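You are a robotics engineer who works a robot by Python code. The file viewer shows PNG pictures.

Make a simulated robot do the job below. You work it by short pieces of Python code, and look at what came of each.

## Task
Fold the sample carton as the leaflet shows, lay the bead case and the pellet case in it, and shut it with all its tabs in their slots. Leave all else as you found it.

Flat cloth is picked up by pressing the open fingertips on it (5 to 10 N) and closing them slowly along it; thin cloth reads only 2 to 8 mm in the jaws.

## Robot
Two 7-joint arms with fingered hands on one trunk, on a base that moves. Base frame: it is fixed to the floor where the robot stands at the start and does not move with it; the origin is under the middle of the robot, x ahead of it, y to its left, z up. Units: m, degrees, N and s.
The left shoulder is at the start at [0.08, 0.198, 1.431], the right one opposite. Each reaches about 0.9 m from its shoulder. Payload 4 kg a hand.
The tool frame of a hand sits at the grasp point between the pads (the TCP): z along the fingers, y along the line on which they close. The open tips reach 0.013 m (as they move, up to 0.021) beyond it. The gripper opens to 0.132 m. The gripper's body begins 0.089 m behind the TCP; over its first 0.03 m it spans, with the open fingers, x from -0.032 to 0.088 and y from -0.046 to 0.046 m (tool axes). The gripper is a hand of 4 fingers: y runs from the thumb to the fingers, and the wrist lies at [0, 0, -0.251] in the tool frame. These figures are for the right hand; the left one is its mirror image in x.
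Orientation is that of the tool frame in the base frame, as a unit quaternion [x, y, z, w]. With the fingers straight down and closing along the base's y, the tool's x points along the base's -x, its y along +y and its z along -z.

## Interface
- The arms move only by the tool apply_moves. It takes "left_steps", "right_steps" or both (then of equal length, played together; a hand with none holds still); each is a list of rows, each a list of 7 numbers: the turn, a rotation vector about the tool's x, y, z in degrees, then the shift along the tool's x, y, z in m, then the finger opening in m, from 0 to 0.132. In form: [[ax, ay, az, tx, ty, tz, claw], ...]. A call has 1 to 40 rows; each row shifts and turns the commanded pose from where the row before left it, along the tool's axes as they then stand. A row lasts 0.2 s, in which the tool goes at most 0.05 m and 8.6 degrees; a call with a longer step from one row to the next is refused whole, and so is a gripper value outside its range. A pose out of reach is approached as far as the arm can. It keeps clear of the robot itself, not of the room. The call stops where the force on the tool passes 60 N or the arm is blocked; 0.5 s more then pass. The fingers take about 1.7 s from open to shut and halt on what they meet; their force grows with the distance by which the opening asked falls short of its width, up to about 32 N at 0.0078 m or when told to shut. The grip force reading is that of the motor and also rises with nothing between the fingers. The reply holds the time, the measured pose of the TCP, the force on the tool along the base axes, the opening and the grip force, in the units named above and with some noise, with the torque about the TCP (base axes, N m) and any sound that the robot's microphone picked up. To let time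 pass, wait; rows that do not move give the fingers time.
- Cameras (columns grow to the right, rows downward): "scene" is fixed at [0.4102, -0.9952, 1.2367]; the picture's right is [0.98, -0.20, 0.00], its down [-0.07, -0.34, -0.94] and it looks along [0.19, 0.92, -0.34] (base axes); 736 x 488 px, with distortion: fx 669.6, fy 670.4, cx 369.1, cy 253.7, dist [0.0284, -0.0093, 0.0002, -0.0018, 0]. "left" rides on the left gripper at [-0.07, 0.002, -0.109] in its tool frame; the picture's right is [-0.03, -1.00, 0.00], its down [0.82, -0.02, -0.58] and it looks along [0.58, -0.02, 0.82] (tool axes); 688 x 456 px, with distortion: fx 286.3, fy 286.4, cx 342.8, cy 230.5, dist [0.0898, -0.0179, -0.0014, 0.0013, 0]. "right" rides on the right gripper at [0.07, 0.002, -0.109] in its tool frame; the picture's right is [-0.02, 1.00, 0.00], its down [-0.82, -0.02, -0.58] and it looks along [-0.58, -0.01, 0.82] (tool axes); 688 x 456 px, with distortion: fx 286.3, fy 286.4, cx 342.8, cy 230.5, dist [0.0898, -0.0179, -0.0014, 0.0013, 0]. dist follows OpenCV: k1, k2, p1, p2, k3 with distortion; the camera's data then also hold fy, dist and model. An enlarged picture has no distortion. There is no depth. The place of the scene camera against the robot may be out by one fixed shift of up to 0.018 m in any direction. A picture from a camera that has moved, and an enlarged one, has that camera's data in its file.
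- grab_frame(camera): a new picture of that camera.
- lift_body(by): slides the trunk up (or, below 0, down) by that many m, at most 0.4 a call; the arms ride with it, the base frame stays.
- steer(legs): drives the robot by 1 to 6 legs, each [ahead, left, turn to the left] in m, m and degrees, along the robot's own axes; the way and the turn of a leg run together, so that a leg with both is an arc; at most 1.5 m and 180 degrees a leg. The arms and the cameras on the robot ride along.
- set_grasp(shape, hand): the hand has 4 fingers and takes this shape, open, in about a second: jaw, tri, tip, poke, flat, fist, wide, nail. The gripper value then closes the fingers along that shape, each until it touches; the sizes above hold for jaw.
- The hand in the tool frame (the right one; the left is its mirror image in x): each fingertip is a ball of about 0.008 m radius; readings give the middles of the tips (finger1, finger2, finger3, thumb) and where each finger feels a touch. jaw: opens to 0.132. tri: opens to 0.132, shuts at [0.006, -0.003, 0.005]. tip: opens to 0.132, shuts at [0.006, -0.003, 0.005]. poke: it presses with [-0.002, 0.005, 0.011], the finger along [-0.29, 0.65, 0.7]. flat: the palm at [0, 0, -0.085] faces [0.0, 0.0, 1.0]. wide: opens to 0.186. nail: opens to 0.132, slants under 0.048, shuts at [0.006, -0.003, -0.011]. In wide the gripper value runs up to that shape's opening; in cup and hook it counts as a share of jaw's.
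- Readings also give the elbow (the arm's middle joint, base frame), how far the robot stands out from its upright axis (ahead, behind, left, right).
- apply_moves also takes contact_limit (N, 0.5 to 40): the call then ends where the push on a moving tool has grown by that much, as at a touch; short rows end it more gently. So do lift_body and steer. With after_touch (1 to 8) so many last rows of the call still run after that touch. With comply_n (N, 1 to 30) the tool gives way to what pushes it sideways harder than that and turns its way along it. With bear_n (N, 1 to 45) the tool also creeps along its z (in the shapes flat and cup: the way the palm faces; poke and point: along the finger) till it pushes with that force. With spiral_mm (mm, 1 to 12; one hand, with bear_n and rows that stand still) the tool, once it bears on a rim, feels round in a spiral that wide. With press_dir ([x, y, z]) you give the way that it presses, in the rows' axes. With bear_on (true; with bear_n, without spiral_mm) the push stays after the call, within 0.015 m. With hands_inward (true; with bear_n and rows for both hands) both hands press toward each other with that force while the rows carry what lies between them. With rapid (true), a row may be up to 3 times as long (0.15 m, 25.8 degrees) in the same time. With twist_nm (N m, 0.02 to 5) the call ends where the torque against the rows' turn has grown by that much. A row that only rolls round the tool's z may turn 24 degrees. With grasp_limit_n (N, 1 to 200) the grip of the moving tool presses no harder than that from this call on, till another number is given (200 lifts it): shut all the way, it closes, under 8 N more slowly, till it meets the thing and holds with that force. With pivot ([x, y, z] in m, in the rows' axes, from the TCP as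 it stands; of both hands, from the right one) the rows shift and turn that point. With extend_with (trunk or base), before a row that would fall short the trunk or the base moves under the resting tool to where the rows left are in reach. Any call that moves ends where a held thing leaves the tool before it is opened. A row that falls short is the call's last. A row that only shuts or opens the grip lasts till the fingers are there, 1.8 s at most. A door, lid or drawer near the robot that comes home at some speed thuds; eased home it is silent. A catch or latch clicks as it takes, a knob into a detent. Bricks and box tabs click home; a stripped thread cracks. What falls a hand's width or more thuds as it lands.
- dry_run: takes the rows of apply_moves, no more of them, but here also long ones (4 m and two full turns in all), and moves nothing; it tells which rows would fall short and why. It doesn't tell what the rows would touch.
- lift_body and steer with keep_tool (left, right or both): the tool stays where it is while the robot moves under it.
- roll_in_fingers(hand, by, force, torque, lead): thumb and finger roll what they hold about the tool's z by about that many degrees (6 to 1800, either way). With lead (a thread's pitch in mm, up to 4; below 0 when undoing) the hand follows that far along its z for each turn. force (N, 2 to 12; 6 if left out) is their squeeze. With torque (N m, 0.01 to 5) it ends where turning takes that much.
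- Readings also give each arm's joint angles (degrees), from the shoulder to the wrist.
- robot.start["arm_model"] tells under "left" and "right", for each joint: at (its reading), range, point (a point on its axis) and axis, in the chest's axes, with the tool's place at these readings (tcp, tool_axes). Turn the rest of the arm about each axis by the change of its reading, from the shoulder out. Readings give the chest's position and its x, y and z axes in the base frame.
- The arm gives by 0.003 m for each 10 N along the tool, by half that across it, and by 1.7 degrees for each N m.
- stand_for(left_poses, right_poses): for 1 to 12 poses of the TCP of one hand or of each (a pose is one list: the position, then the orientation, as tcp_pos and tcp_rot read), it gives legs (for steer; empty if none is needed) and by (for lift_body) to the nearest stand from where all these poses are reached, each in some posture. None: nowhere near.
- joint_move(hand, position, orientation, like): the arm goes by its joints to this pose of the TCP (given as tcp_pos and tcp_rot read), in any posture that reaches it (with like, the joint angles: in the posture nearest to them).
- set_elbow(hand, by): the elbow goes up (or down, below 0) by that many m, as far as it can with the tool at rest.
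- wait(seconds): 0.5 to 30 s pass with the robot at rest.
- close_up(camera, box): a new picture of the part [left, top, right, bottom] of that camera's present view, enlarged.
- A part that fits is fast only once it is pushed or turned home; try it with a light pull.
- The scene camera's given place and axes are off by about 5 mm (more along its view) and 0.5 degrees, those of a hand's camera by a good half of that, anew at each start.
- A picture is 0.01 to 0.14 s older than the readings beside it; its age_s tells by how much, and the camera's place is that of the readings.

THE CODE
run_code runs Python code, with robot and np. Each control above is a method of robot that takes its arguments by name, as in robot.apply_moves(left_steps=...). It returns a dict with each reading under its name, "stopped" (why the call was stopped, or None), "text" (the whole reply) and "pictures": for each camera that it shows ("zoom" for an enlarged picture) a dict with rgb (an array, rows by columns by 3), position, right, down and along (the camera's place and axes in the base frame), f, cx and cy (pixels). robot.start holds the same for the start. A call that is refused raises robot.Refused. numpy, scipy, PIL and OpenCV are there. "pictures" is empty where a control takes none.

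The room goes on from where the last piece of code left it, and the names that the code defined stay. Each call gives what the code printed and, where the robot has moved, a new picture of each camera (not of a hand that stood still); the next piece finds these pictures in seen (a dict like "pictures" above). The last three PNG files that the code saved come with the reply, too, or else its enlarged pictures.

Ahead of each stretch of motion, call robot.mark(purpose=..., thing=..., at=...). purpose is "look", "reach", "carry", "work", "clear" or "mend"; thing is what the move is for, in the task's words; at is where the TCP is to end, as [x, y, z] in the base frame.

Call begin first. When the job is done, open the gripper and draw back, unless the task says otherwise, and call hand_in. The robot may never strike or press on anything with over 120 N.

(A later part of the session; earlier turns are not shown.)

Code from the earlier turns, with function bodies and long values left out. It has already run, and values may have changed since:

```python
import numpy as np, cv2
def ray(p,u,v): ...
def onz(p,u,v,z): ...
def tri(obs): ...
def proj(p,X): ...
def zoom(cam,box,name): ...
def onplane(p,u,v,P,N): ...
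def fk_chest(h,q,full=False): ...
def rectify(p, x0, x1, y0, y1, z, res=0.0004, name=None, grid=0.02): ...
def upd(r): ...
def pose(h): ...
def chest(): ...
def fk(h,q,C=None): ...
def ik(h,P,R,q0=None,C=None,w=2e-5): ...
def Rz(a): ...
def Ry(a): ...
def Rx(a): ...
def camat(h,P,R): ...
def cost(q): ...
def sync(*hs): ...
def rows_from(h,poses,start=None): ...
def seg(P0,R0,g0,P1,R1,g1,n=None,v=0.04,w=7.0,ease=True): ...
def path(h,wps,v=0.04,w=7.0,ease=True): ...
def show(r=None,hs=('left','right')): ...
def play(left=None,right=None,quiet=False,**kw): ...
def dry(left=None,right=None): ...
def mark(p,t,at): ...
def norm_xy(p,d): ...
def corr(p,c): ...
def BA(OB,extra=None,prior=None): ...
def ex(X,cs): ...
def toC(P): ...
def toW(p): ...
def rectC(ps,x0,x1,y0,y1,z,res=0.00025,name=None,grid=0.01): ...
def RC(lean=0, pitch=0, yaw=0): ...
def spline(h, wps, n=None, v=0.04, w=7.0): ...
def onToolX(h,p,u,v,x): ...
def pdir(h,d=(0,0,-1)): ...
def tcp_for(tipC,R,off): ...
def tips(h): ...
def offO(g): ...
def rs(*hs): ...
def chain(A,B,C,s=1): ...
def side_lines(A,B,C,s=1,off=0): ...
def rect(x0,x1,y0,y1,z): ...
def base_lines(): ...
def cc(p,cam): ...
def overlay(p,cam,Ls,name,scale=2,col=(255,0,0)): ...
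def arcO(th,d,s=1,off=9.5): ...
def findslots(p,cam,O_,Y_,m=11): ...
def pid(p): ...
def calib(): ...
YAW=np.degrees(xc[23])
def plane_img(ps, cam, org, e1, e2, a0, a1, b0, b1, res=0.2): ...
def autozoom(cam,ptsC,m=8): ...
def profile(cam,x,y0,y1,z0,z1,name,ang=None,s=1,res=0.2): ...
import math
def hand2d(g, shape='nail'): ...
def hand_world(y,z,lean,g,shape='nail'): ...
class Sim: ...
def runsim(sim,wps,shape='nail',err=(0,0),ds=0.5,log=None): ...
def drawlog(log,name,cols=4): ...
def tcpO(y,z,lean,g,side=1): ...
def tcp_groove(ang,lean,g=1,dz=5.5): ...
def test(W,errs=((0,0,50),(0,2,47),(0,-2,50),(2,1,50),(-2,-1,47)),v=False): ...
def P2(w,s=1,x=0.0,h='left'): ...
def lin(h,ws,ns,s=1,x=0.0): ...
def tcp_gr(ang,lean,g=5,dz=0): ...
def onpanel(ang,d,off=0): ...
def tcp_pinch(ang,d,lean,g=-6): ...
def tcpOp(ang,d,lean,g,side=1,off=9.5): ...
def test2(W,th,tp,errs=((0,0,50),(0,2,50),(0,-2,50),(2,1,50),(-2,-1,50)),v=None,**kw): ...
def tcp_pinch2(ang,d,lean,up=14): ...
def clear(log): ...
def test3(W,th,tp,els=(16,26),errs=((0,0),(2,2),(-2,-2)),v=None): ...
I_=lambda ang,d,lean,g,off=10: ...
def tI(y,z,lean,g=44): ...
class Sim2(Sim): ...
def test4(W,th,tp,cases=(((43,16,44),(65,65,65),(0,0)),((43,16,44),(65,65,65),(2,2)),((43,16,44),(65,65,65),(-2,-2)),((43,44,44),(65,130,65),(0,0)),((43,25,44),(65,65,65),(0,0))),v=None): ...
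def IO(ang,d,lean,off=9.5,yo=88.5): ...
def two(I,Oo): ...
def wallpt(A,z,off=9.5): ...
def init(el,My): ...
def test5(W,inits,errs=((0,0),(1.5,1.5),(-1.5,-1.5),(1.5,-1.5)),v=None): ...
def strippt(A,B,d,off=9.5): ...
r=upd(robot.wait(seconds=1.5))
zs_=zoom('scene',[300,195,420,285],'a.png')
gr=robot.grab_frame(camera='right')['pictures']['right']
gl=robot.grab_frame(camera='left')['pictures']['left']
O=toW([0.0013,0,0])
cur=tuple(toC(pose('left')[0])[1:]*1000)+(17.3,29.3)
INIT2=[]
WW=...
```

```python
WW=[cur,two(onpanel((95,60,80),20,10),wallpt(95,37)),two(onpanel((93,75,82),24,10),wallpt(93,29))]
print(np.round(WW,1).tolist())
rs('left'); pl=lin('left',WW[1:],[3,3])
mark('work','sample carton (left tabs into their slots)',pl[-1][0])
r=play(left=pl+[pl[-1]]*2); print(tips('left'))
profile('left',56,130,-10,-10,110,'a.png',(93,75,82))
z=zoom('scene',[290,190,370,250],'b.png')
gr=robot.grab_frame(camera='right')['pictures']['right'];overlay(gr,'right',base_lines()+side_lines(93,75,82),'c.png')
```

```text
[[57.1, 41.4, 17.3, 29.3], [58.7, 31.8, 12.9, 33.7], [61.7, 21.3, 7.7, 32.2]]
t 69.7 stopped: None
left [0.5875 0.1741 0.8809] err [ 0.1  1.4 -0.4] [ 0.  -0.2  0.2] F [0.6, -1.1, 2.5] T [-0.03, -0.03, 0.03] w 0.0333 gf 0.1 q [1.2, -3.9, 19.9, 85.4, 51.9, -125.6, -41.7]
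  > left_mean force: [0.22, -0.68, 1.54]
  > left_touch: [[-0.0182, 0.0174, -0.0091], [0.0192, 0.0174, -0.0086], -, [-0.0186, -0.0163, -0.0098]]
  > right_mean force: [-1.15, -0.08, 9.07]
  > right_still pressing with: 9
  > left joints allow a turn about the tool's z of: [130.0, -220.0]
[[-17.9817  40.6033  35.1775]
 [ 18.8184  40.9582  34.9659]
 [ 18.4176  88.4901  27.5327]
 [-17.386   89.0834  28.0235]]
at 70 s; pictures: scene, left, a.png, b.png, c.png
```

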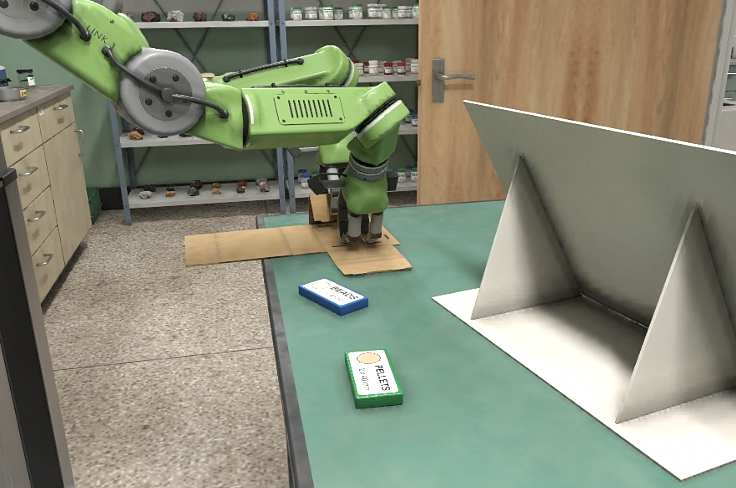

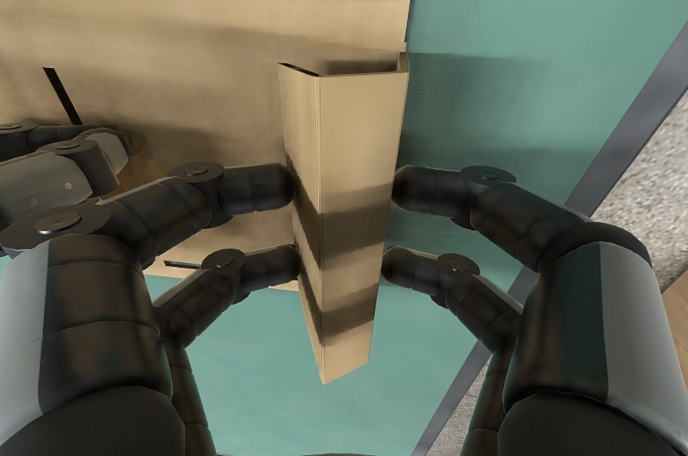

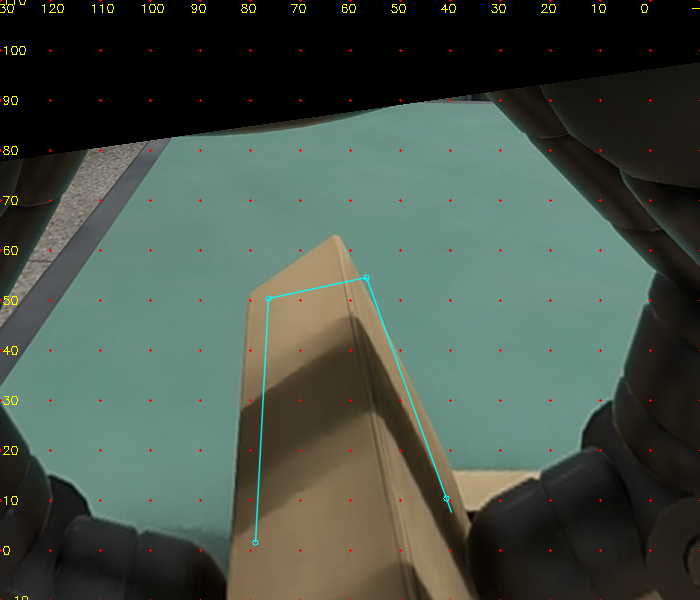

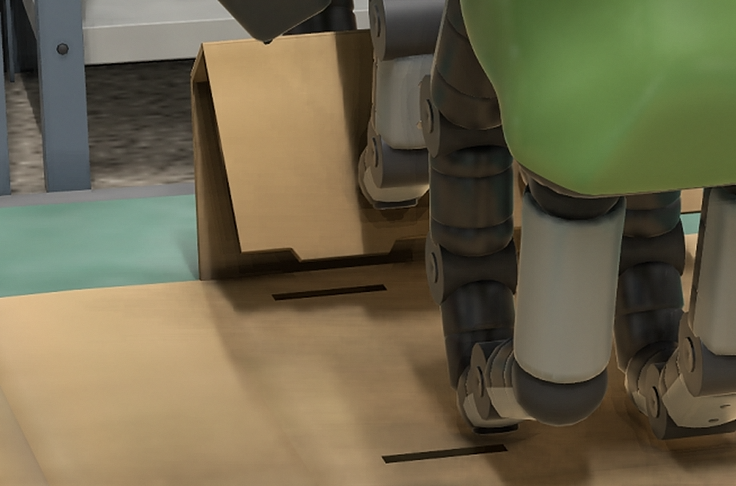

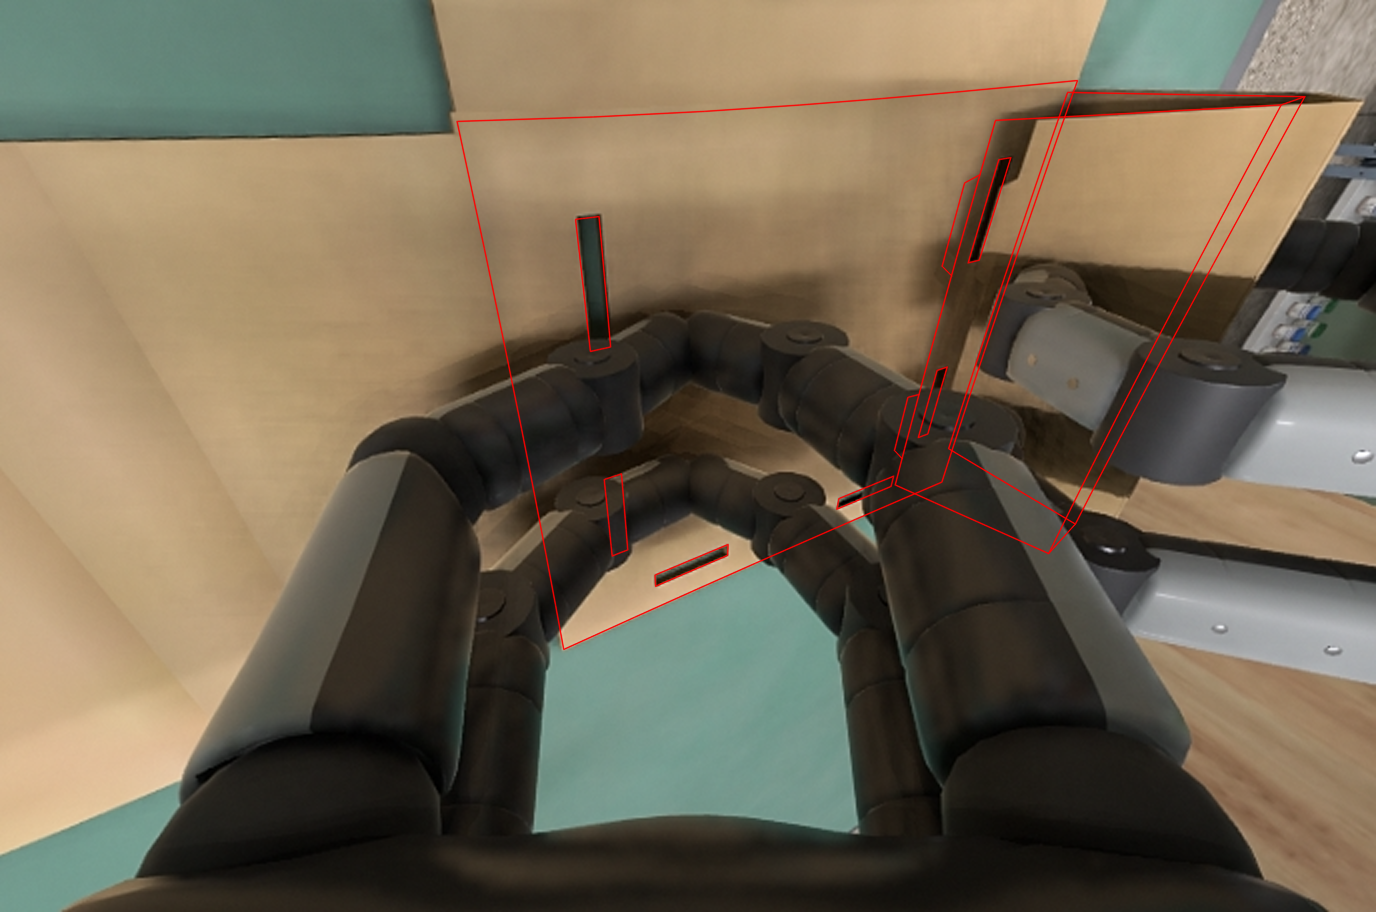

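```python
cur=tuple(toC(pose('left')[0])[1:]*1000)+(7.7,32.2); print(cur)
INIT3=[]
for My in((50,62,50),(50,72,50),(62,56,50)):
    sm=Sim2([90,57,100],(55,12,56),el=(45,45,45),My=My)
    runsim(sm,[(cur[0]-0.5,cur[1]+2,7.7,32.2)]*2,ds=1); sm.th=np.radians([90,56,100]); sm.tp=np.radians([55,12,56])
    res=runsim(sm,[(cur[0]-0.5,cur[1]+2,7.7,32.2),cur],ds=0.3); print(res); INIT3.append(sm)
WY=[cur,two((44,43),(88.5,51)),two((47,52),(83,60)),two((47,55),(73,64.5)),two((50,51),(76,60.5)),two((52,49),(78,56)),
    two((50,46),(82,60)),two((47,40),(90,53)),two((44.5,28),(89,32)),two((47,22),(88.5,23)),two((49.5,20),(88.5,20)),two((50,17),(88,17))]
print(np.round(WY,1).tolist()); test5(WY,INIT3,errs=((0,0),(1.5,1.5),(-1.5,-1.5)),v='a.png')
```

```text
(np.float64(63.1338994553505), np.float64(20.90000000000003), 7.7, 32.2)
[([89.0, 55.0, 101.0], [42.0, 17.0], {(0, 0): 1.1, (2, 8): 1.4})]
[([89.0, 46.0, 109.0], [43.0, 19.0], {(0, 0): 1.1, (2, 8): 1.3})]
[([89.0, 59.0, 97.0], [42.0, 16.0], {(0, 0): 1.5, (2, 8): 1.4})]
[[63.1, 20.9, 7.7, 32.2], [68.2, 36.2, -10.2, 29.2], [67.4, 45.3, -12.5, 20.9], [63.8, 49.4, -20.1, 11.7], [66.8, 45.4, -20.1, 11.7], [67.9, 41.9, -15.1, 10.9], [70.4, 42.9, -23.6, 18.9], [71.7, 36.0, -16.8, 28.9], [67.7, 19.0, -5.1, 28.7], [68.0, 11.5, -1.4, 25.5], [69.0, 9.0, -0.0, 23.0], [69.0, 6.0, -0.0, 22.0]]
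62 (0, 0) 90/31/120 91/32/117 96/37/118 92/54/114 85/93/76 82/80/81 69/109/65 23/120/70 8/123/72 2/123/72 -5/126/71 [69.0, 4.0] {(2, 0): 3.5, (2, 1): 4.8, 'b': 2.3}
62 (1.5, 1.5) 88/31/120 88/33/115 93/39/114 86/64/99 82/90/76 78/78/82 66/104/75 23/119/69 11/129/62 5/130/63 -3/133/62 [66.0, 4.0] {(2, 0): 0.9, (2, 1): 2.7, 'b': 2.1}
62 (-1.5, -1.5) 91/31/119 93/30/119 99/34/122 98/44/129 101/24/149 95/32/131 90/29/127 91/30/129 93/32/133 93/33/135 94/32/137 [58.0, 17.0] {(0, 0): 3.8, (2, 8): 0.7}
72 (0, 0) 90/28/122 91/29/119 96/33/121 94/46/124 98/28/145 92/32/130 88/29/128 89/30/129 89/32/133 88/32/136 89/30/138 [59.0, 20.0] {(0, 0): 3.4, (2, 8): 0.8}
[14, 17, 13, 15, 20, 14, 14, 18, 24, 27, 28]
72 (1.5, 1.5) 88/28/122 89/30/117 94/35/118 91/49/119 87/61/111 84/61/104 85/49/112 86/50/114 85/52/118 85/53/121 85/54/122 [60.0, 14.0] {(0, 0): 2.0, (2, 8): 1.1}
72 (-1.5, -1.5) 91/28/122 94/27/121 99/30/125 98/42/130 101/23/150 95/30/132 90/27/129 91/28/131 93/30/134 93/30/137 94/29/139 [57.0, 18.0] {(0, 0): 4.0, (2, 8): 0.7}
56 (0, 0) 90/35/117 90/36/113 94/42/112 88/72/92 83/98/67 80/85/74 68/111/62 23/121/70 9/130/62 2/132/62 -4/134/61 [66.0, 4.0] {(2, 0): 4.1, (2, 1): 4.8, 'b': 2.3}
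56 (1.5, 1.5) 88/35/117 87/38/110 91/45/107 85/71/90 81/93/73 77/83/75 65/109/69 24/119/72 11/129/62 5/132/61 -1/134/59 [66.0, 4.0] {(2, 0): 3.8, (2, 1): 4.8, 'b': 2.3}
56 (-1.5, -1.5) 91/36/116 93/33/116 98/38/118 92/62/107 85/99/61 83/91/74 69/116/52 23/126/63 7/128/66 -1/130/64 -8/132/63 [67.0, 4.0] {(2, 0): 4.5, (2, 1): 4.8, 'b': 2.8}
at 70 s; pictures: a.png
```

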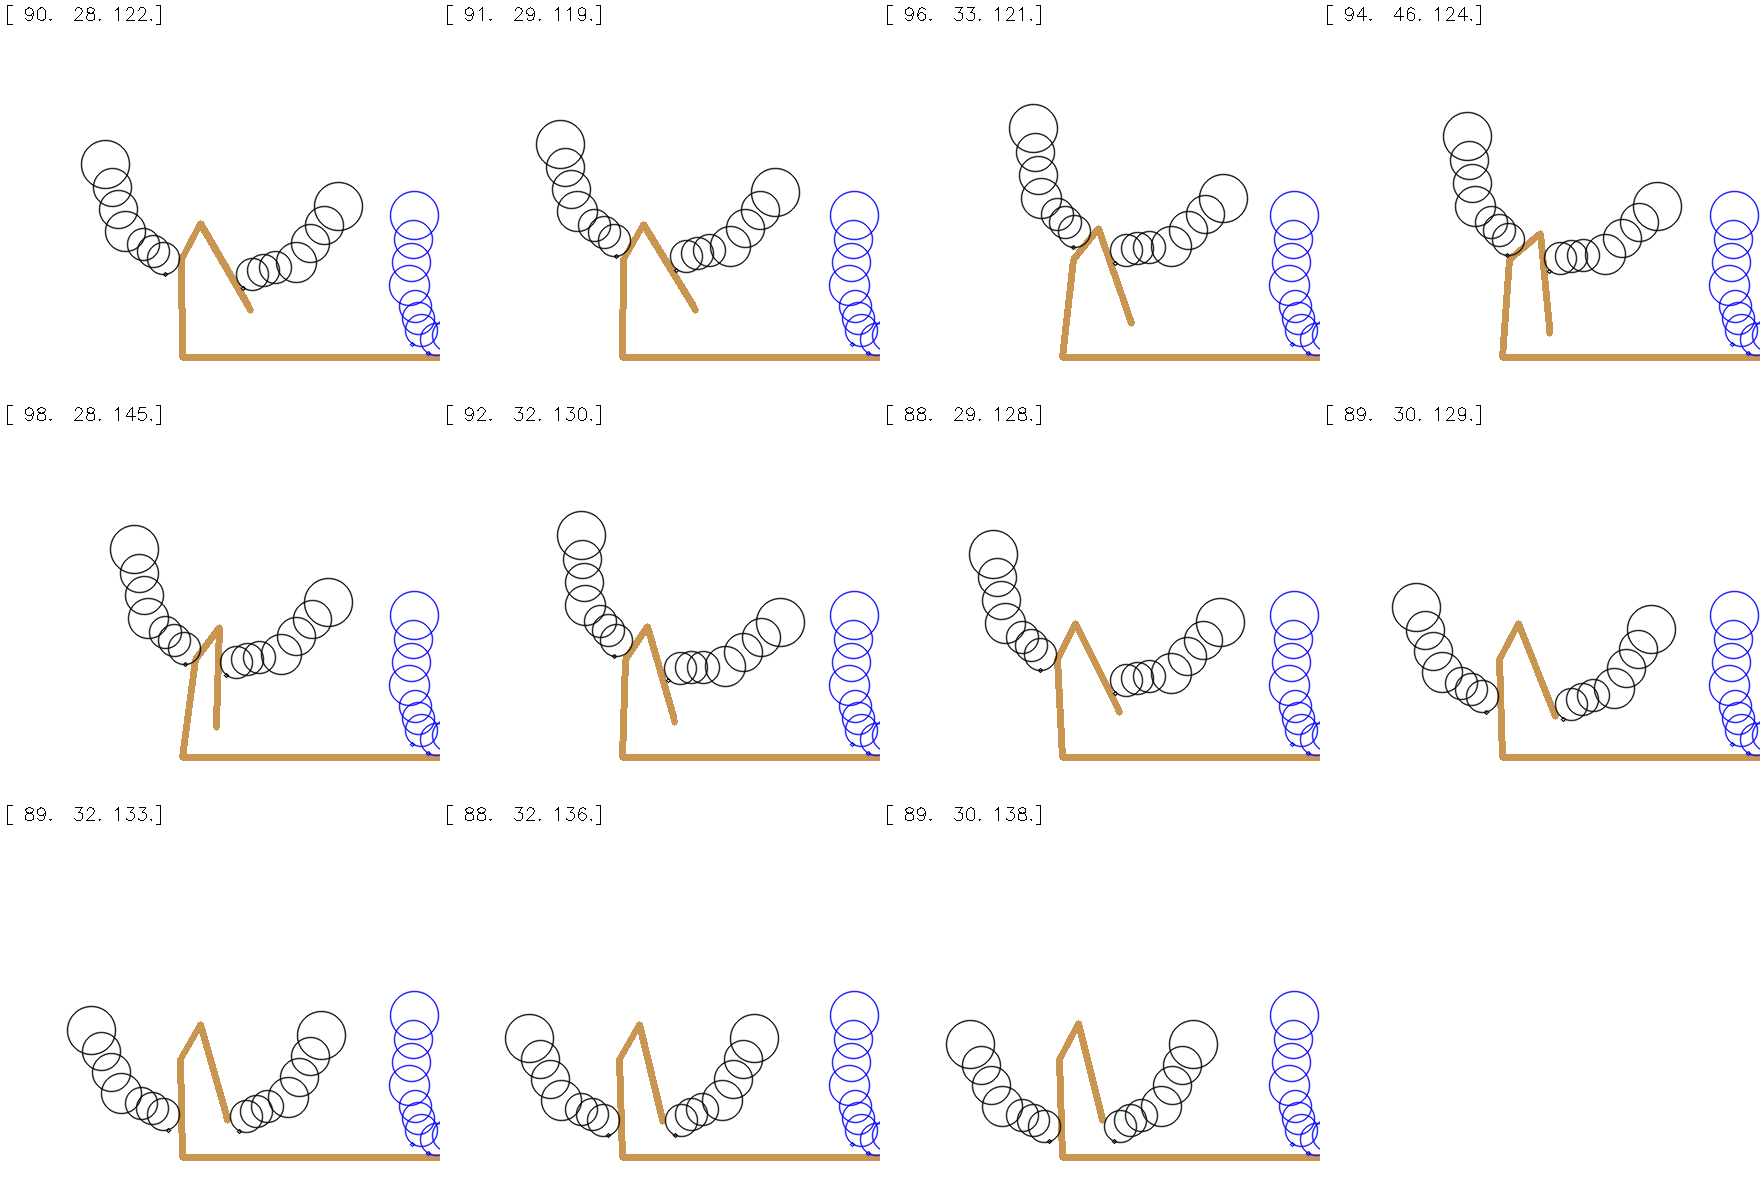

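```python
def IW(ang,d,zo,off=9.8,A=None): return two(onpanel(ang,d,off),wallpt(A or ang[0],zo))
WUP=[cur,IW((91,38,96),33,38),IW((92,22,90),28,46),IW((93,18,80),16,50),IW((93,20,74),5,52)]
WDN=[IW((93,45,76),7,47),IW((92,70,76),10,41),IW((91,88,76),13,37),IW((90,86,86),17,34,9.5),IW((90,88,92),21,29,9.5)]
print(np.round(WUP+WDN,1).tolist()); test5(WUP+WDN,INIT3,errs=((0,0),(1.5,1.5),(-1.5,-1.5)),v='a.png')
```

```text
[[63.1, 20.9, 7.7, 32.2], [59.2, 33.1, 12.5, 37.8], [58.9, 46.0, 23.2, 35.5], [62.2, 54.0, 36.8, 26.8], [66.0, 57.6, 48.0, 19.0], [62.6, 48.0, 30.4, 25.6], [62.8, 36.6, 16.2, 28.2], [65.6, 28.0, 5.1, 26.7], [67.3, 24.2, 3.3, 25.3], [68.7, 18.6, 1.8, 23.0]]
62 (0, 0) 90/33/100 92/27/85 93/22/75 94/19/71 96/48/68 92/54/90 90/56/104 89/50/115 89/46/123 [56.0, 15.0] {(0, 0): 1.9, (2, 8): 1.4}
62 (1.5, 1.5) 88/34/99 90/27/85 91/22/74 92/18/67 95/44/70 90/53/90 88/56/104 87/50/114 86/46/124 [57.0, 17.0] {(0, 0): 1.6, (2, 8): 1.4}
62 (-1.5, -1.5) 93/33/100 94/27/86 95/22/77 95/16/81 98/51/66 94/55/91 93/56/105 92/50/115 92/46/123 [55.0, 14.0] {(0, 0): 2.1, (2, 8): 1.4}
72 (0, 0) 90/29/104 92/23/89 93/19/80 94/16/76 96/44/75 92/44/99 90/46/113 89/43/120 89/40/128 [56.0, 17.0] {(0, 0): 1.8, (2, 8): 1.3}
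[28, 41, 60, 75, 54, 42, 27, 27, 28]
72 (1.5, 1.5) 88/29/103 90/23/89 91/18/78 92/15/73 91/35/82 90/44/99 88/46/112 87/43/120 86/40/128 [57.0, 18.0] {(0, 0): 1.5, (2, 8): 1.3}
72 (-1.5, -1.5) 93/28/104 94/23/90 95/19/81 95/11/88 95/43/80 94/45/100 93/46/113 92/43/120 92/40/128 [55.0, 16.0] {(0, 0): 2.0, (2, 8): 1.3}
56 (0, 0) 90/37/96 91/31/81 93/25/72 94/22/66 93/46/69 92/61/82 90/74/89 89/79/90 89/84/93 [57.0, 3.0] {(0, 0): 2.7, (2, 8): 1.7}
56 (1.5, 1.5) 88/38/95 90/31/81 91/24/70 92/21/64 91/43/71 89/59/84 88/73/89 87/79/90 86/85/92 [57.0, 4.0] {(0, 0): 2.3, (2, 8): 1.7}
56 (-1.5, -1.5) 92/37/96 94/31/82 95/25/73 96/24/69 95/50/66 94/65/80 93/75/88 92/79/90 92/81/95 [56.0, 3.0] {(0, 0): 3.2, (2, 8): 1.9, 'b': 0.2}
at 70 s; pictures: a.png
```

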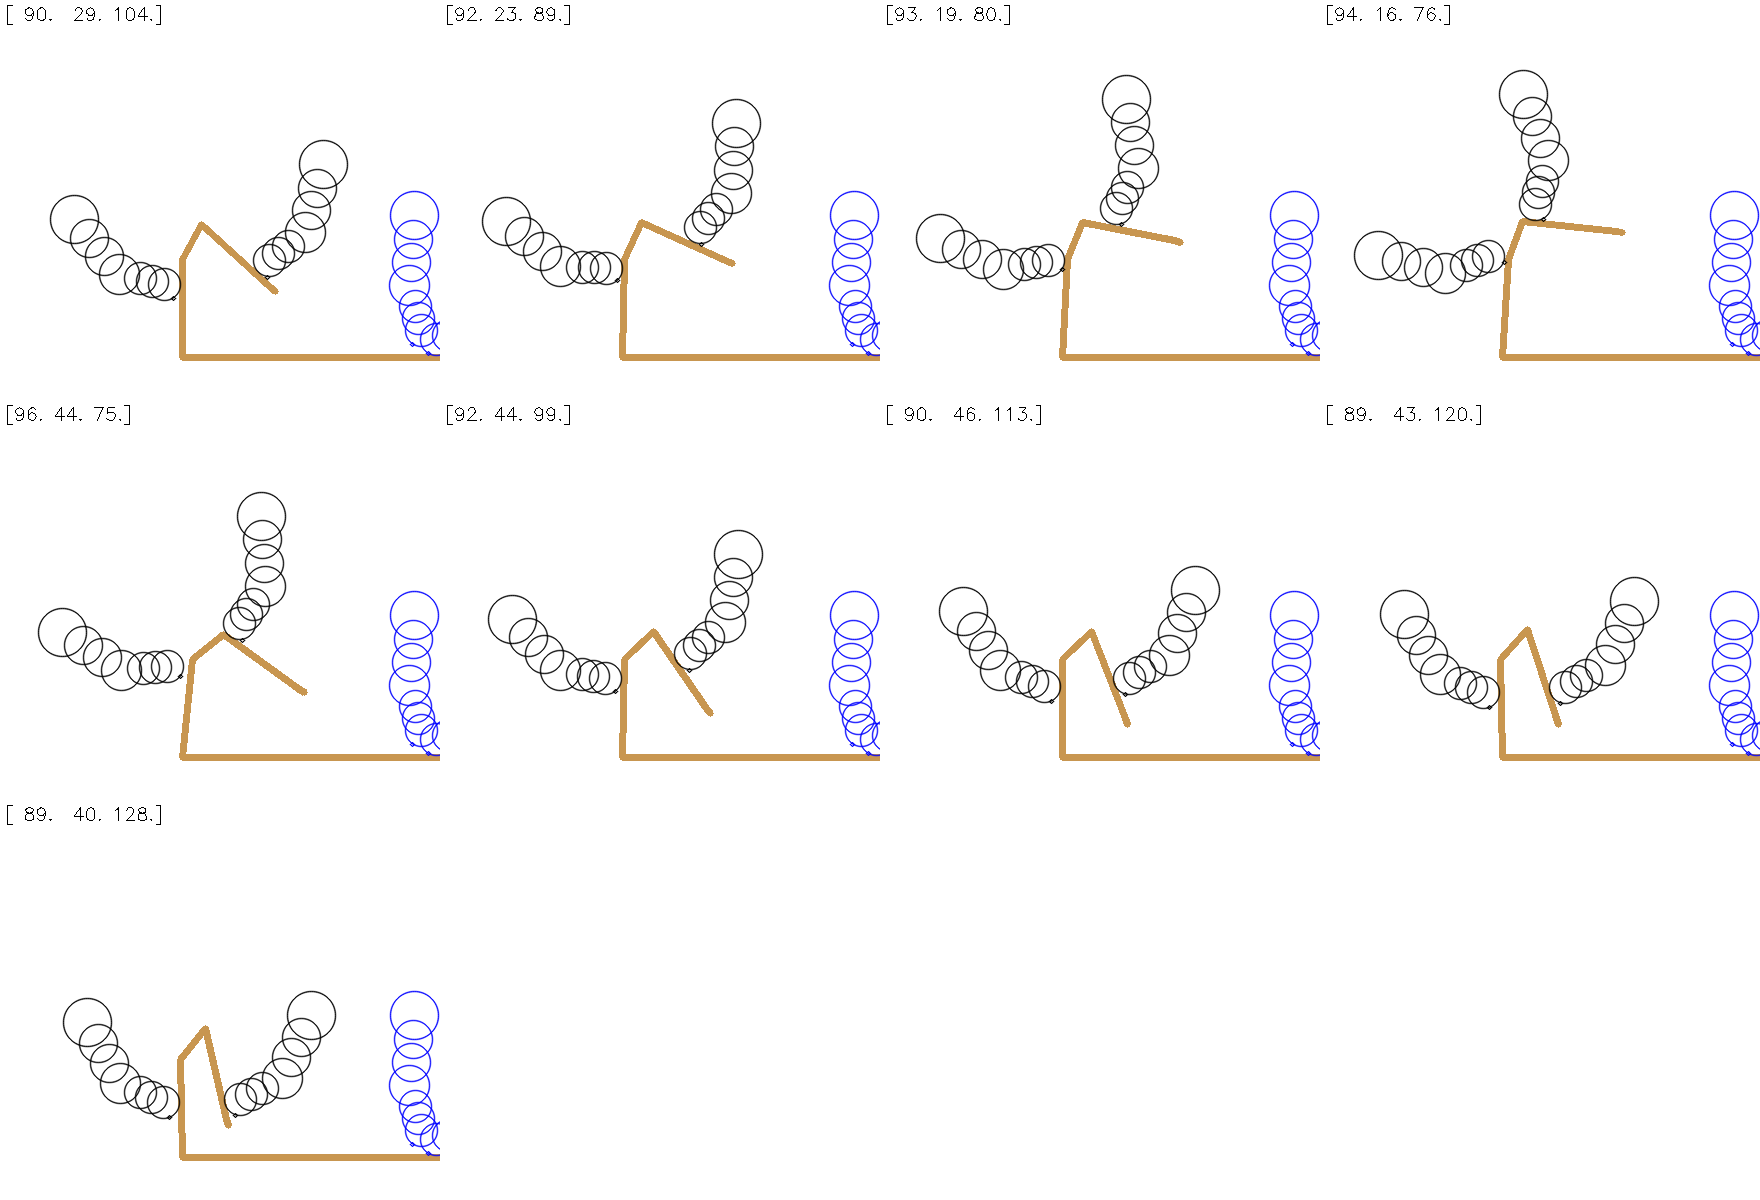

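```python
E3=((0,0),(1.5,1.5),(-1.5,-1.5),(1.5,-1.5),(-1.5,1.5))
WUP=[cur,IW((91,38,96),33,38),IW((92,22,90),28,46),IW((94,18,80),16,51)]
def OS(A,B,d,lean,g,off=10.3):
    p=strippt(A,B,d,off); return tcpO(p[0],p[1],lean,g)
Wc=[two(onpanel((95,20,76),2,10),strippt(95,20,9,10)),OS(95,45,11,26,7),OS(92,70,12,10,7),OS(86,95,12,2,8),OS(82,112,12,0,9)]
print(np.round(WUP+Wc,1).tolist()); test5(WUP+Wc,INIT3[:2],errs=E3,v='a.png')
```

```text
[[63.1, 20.9, 7.7, 32.2], [59.2, 33.1, 12.5, 37.8], [58.9, 46.0, 23.2, 35.5], [61.4, 54.1, 34.9, 26.3], [64.0, 62.0, 40.8, 7.2], [57.8, 60.4, 26.0, 7.0], [55.8, 55.1, 10.0, 7.0], [57.9, 49.9, 2.0, 8.0], [59.2, 46.1, 0.0, 9.0]]
62 (0, 0) 90/33/100 92/27/85 94/22/76 95/23/64 100/28/63 100/45/70 97/63/65 94/77/64 [27.0, 12.0] {(0, 0): 3.2, (1, 0): 13.5, (1, 1): 2.0, (1, 2): 0.2, (2, 8): 0.1, (2, 9): 0.7}
62 (1.5, 1.5) 88/34/99 90/27/85 92/22/74 94/21/62 98/26/63 98/42/70 95/59/69 92/74/66 [27.0, 16.0] {(1, 0): 10.8, (1, 1): 4.2, (2, 9): 1.0}
62 (-1.5, -1.5) 93/33/100 94/27/86 96/22/77 97/25/67 102/30/64 102/48/69 99/69/66 97/81/60 [27.0, 8.0] {(0, 0): 8.7, (0, 2): 0.5, (1, 0): 16.5, (1, 2): 4.3, (2, 8): 0.5}
62 (1.5, -1.5) 88/37/100 90/29/88 92/24/80 92/26/76 97/35/66 97/51/71 95/73/64 92/88/57 [30.0, 9.0] {(0, 0): 9.1, (0, 2): 1.5, (1, 0): 17.4, (1, 2): 6.4}
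62 (-1.5, 1.5) 93/32/98 93/25/82 96/20/72 97/18/61 101/22/61 101/37/70 98/53/71 95/71/65 [23.0, 16.0] {(1, 0): 9.5, (1, 1): 4.8, (2, 9): 0.6}
72 (0, 0) 90/29/104 92/23/89 94/19/80 96/20/71 100/24/70 101/40/79 97/61/78 94/75/69 [30.0, 11.0] {(0, 0): 3.3, (1, 0): 14.0, (1, 1): 1.3, (1, 2): 0.1, (2, 8): 1.0, (2, 9): 0.2}
[28, 41, 58, 72, 56, 43, 34, 30]
72 (1.5, 1.5) 88/29/103 90/23/89 92/18/79 94/18/68 99/22/68 99/37/79 95/56/78 92/70/74 [31.0, 15.0] {(1, 0): 11.6, (1, 1): 3.3, (2, 8): 0.7, (2, 9): 0.8}
72 (-1.5, -1.5) 93/28/104 94/23/90 96/19/81 98/19/79 102/26/71 102/45/76 98/66/73 96/79/66 [30.0, 8.0] {(0, 0): 8.3, (0, 2): 0.9, (1, 0): 17.6, (1, 2): 5.2, (2, 8): 0.5}
72 (1.5, -1.5) 88/30/106 90/25/92 92/20/84 92/21/85 97/30/74 98/46/81 94/70/72 92/89/64 [36.0, 5.0] {(0, 0): 8.1, (0, 2): 1.4, (1, 0): 17.3, (1, 2): 7.0}
72 (-1.5, 1.5) 93/28/102 93/22/87 96/17/76 97/17/66 102/18/67 102/33/78 99/50/84 96/66/75 [28.0, 15.0] {(1, 0): 11.1, (1, 1): 3.7, (2, 8): 0.7, (2, 9): 0.7}
at 70 s; pictures: a.png
```

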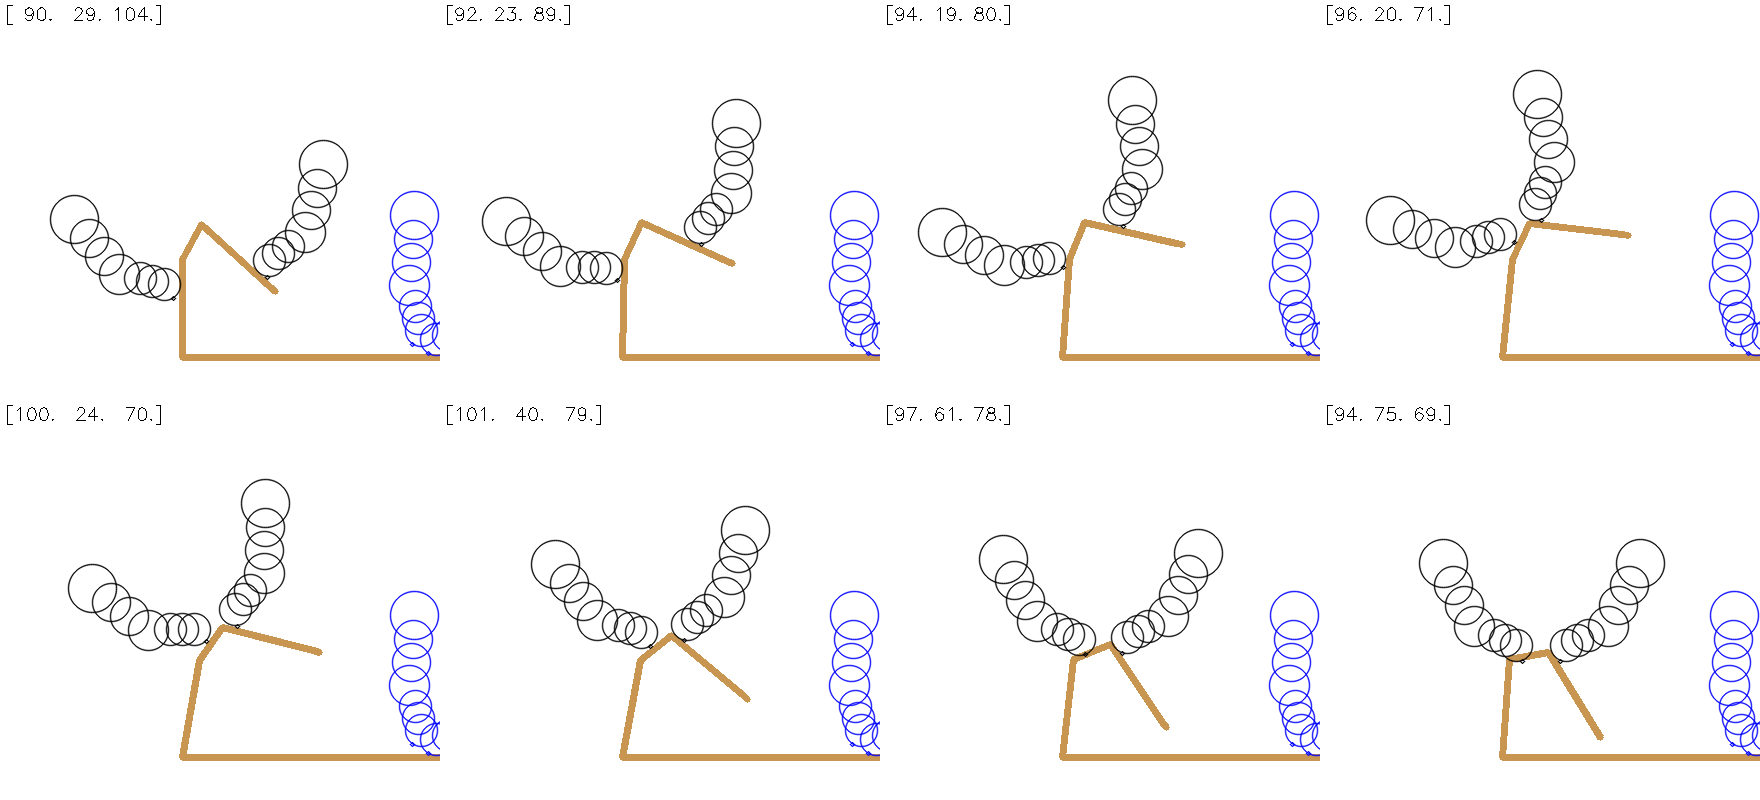

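```python
def cage(A,B,lean,g=3,h=9.0,sh=0):
    c=chain(A,B,0)[2]; a=math.radians(lean); d=h-11
    return (c[0]+d*math.sin(a)+sh*math.cos(a),c[1]+d*math.cos(a)-sh*math.sin(a),lean,g)
Wc=[two(onpanel((95,20,76),2,10),strippt(95,20,9,10)),cage(95,22,36),cage(94,48,22),cage(91,72,10),cage(86,95,4),cage(82,112,2)]
print(np.round(WUP+Wc,1).tolist()); test5(WUP+Wc,INIT3[:2],errs=E3,v='a.png')
```

```text
[[63.1, 20.9, 7.7, 32.2], [59.2, 33.1, 12.5, 37.8], [58.9, 46.0, 23.2, 35.5], [61.4, 54.1, 34.9, 26.3], [64.0, 62.0, 40.8, 7.2], [64.5, 66.5, 36.0, 3.0], [59.1, 60.8, 22.0, 3.0], [58.7, 54.4, 10.0, 3.0], [62.3, 48.0, 4.0, 3.0], [66.3, 43.2, 2.0, 3.0]]
62 (0, 0) 90/33/100 92/27/85 94/22/76 95/23/64 94/19/58 97/34/64 95/54/64 89/86/59 83/114/38 [36.0, 4.0] {(0, 0): 0.5, (0, 2): 7.8, (1, 0): 14.0, (1, 1): 4.8, (1, 2): 11.4, (1, 3): 1.9, 'b': 2.4}
62 (1.5, 1.5) 88/34/99 90/27/85 92/22/74 94/21/62 93/19/58 96/31/63 94/50/66 87/82/61 81/109/48 [41.0, 4.0] {(0, 2): 0.8, (1, 0): 10.3, (1, 1): 4.8, (1, 2): 4.9, 'b': 1.1}
62 (-1.5, -1.5) 93/33/100 94/27/86 96/22/77 97/25/67 96/20/59 98/37/64 97/58/60 91/93/58 86/114/34 [34.0, 4.0] {(0, 0): 5.2, (0, 2): 14.7, (0, 3): 4.1, (1, 0): 20.0, (1, 1): 3.2, (1, 2): 18.5, (1, 3): 6.5, 'b': 2.5}
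62 (1.5, -1.5) 88/37/100 90/29/88 92/24/80 92/26/76 91/25/62 94/40/68 92/63/59 87/100/56 79/130/18 [36.0, 4.0] {(0, 2): 6.8, (0, 3): 2.5, (1, 0): 7.3, (1, 1): 1.9, (1, 2): 9.4, (1, 3): 7.1, 'b': 0.6}
62 (-1.5, 1.5) 93/32/98 93/25/82 96/20/72 97/18/61 95/20/59 99/27/63 96/48/71 91/78/62 84/107/48 [38.0, 4.0] {(0, 2): 1.8, (1, 0): 11.2, (1, 1): 4.8, (1, 2): 6.2, 'b': 1.6}
72 (0, 0) 90/29/104 92/23/89 94/19/80 96/20/71 95/18/65 98/30/72 96/53/69 90/85/66 84/106/50 [39.0, 4.0] {(0, 0): 2.5, (0, 2): 8.4, (1, 0): 18.2, (1, 1): 1.8, (1, 2): 12.8, (1, 3): 1.6, 'b': 2.4}
[28, 41, 58, 72, 72, 57, 48, 41, 40]
72 (1.5, 1.5) 88/29/103 90/23/89 92/18/79 94/18/68 93/18/65 97/27/70 94/49/72 87/80/68 82/101/61 [44.0, 4.0] {(0, 2): 1.9, (1, 0): 14.8, (1, 1): 3.3, (1, 2): 6.8, 'b': 0.5}
72 (-1.5, -1.5) 93/28/104 94/23/90 96/19/81 98/19/79 97/18/66 98/33/74 96/59/74 91/87/66 85/112/37 [35.0, 4.0] {(0, 0): 3.3, (0, 2): 14.1, (0, 3): 4.3, (1, 0): 20.2, (1, 1): 2.4, (1, 2): 17.9, (1, 3): 7.6, 'b': 3.6}
72 (1.5, -1.5) 88/30/106 90/25/92 92/20/84 92/21/85 92/21/68 94/36/76 93/62/66 87/91/64 81/115/38 [38.0, 4.0] {(0, 0): 1.6, (0, 2): 12.5, (0, 3): 2.5, (1, 0): 19.0, (1, 1): 3.0, (1, 2): 16.1, (1, 3): 6.9, 'b': 3.2}
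72 (-1.5, 1.5) 93/28/102 93/22/87 96/17/76 97/17/66 95/19/66 100/23/69 97/45/79 90/77/67 85/100/60 [42.0, 4.0] {(0, 2): 2.0, (1, 0): 14.9, (1, 1): 3.5, (1, 2): 7.4, 'b': 0.9}
at 70 s; pictures: a.png
```

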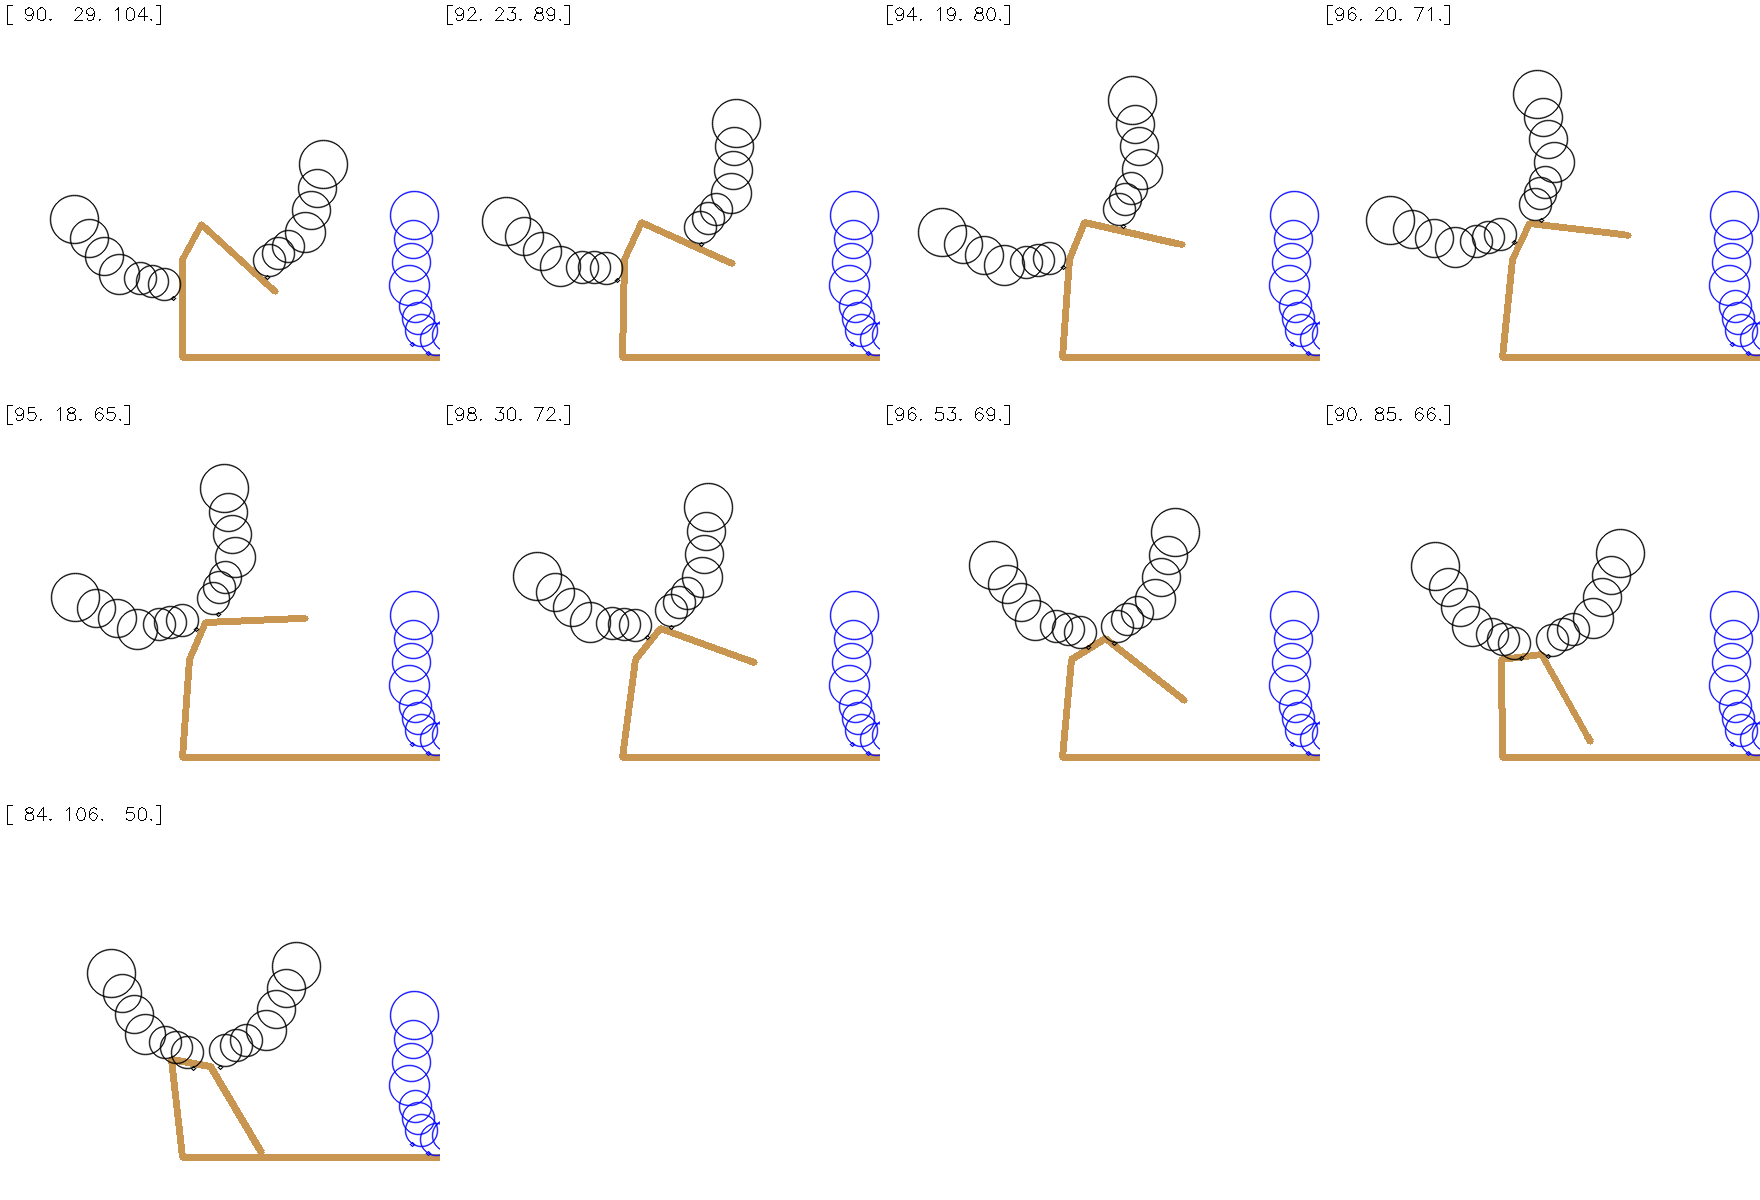

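```python
Wc=[two(onpanel((95,20,76),2,10),strippt(95,20,9,10)),cage(95,24,36,h=9.5),cage(94,50,17,h=9.5),cage(91,75,-2,h=9.5),cage(86,97,-17,h=9.5),cage(82,112,-25,h=9.5)]
print(np.round(WUP+Wc,1).tolist()); test5(WUP+Wc,INIT3[:2],errs=E3,v='a.png')
```

```text
[[63.1, 20.9, 7.7, 32.2], [59.2, 33.1, 12.5, 37.8], [58.9, 46.0, 23.2, 35.5], [61.4, 54.1, 34.9, 26.3], [64.0, 62.0, 40.8, 7.2], [64.2, 66.6, 36.0, 3.0], [59.0, 60.7, 17.0, 3.0], [58.8, 53.8, -2.0, 3.0], [62.9, 47.9, -17.0, 3.0], [67.0, 43.8, -25.0, 3.0]]
62 (0, 0) 90/33/100 92/27/85 94/22/76 95/23/64 95/19/58 96/36/65 95/56/69 89/83/65 85/100/59 [41.0, 4.0] {(1, 0): 3.7, (1, 1): 4.8, (2, 8): 1.8, (2, 9): 4.8, 'b': 0.8}
62 (1.5, 1.5) 88/34/99 90/27/85 92/22/74 94/21/62 93/19/58 95/33/64 92/55/74 87/79/68 83/96/65 [43.0, 5.0] {(1, 0): 1.9, (1, 1): 4.8, (2, 8): 1.8, (2, 9): 4.8}
62 (-1.5, -1.5) 93/33/100 94/27/86 96/22/77 97/25/67 96/20/59 98/39/65 96/60/74 92/87/62 87/103/50 [37.0, 4.0] {(1, 0): 6.4, (1, 1): 4.8, (2, 8): 2.0, (2, 9): 4.8, 'b': 2.2}
62 (1.5, -1.5) 88/37/100 90/29/88 92/24/80 92/26/76 91/25/62 94/40/70 93/65/65 88/91/61 83/106/50 [40.0, 4.0] {(1, 0): 5.8, (1, 1): 4.8, (2, 8): 1.7, (2, 9): 4.8, 'b': 1.7}
62 (-1.5, 1.5) 93/32/98 93/25/82 96/20/72 97/18/61 95/20/59 99/29/64 95/51/73 91/75/69 87/94/66 [41.0, 4.0] {(1, 0): 2.0, (1, 1): 4.8, (2, 8): 1.8, (2, 9): 4.8}
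72 (0, 0) 90/29/104 92/23/89 94/19/80 96/20/71 95/18/65 97/32/73 95/54/84 90/82/72 85/96/68 [45.0, 3.0] {(1, 0): 7.2, (1, 1): 4.8, (2, 8): 2.0, (2, 9): 4.8, 'b': 2.6}
[28, 41, 58, 72, 72, 53, 34, 19, 17]
72 (1.5, 1.5) 88/29/103 90/23/89 92/18/79 94/18/68 93/18/65 96/29/71 94/50/79 88/77/75 83/95/71 [48.0, 4.0] {(1, 0): 2.5, (1, 1): 4.8, (2, 8): 2.1, (2, 9): 4.8}
72 (-1.5, -1.5) 93/28/104 94/23/90 96/19/81 98/19/79 97/18/65 99/35/73 96/59/81 91/85/75 87/96/65 [43.0, 3.0] {(1, 0): 12.1, (1, 1): 2.7, (2, 8): 5.2, (2, 9): 4.8, 'b': 6.6}
72 (1.5, -1.5) 88/30/106 90/25/92 92/20/84 92/21/85 92/21/68 95/36/79 93/63/72 88/90/67 83/101/61 [44.0, 3.0] {(1, 0): 10.2, (1, 1): 4.6, (2, 8): 3.9, (2, 9): 4.8, 'b': 3.2}
72 (-1.5, 1.5) 93/28/102 93/22/87 96/17/76 97/17/66 95/19/66 100/25/70 97/47/82 92/73/76 87/93/70 [44.0, 4.0] {(1, 0): 2.7, (1, 1): 4.8, (2, 8): 2.4, (2, 9): 4.8, 'b': 0.1}
at 70 s; pictures: a.png
```

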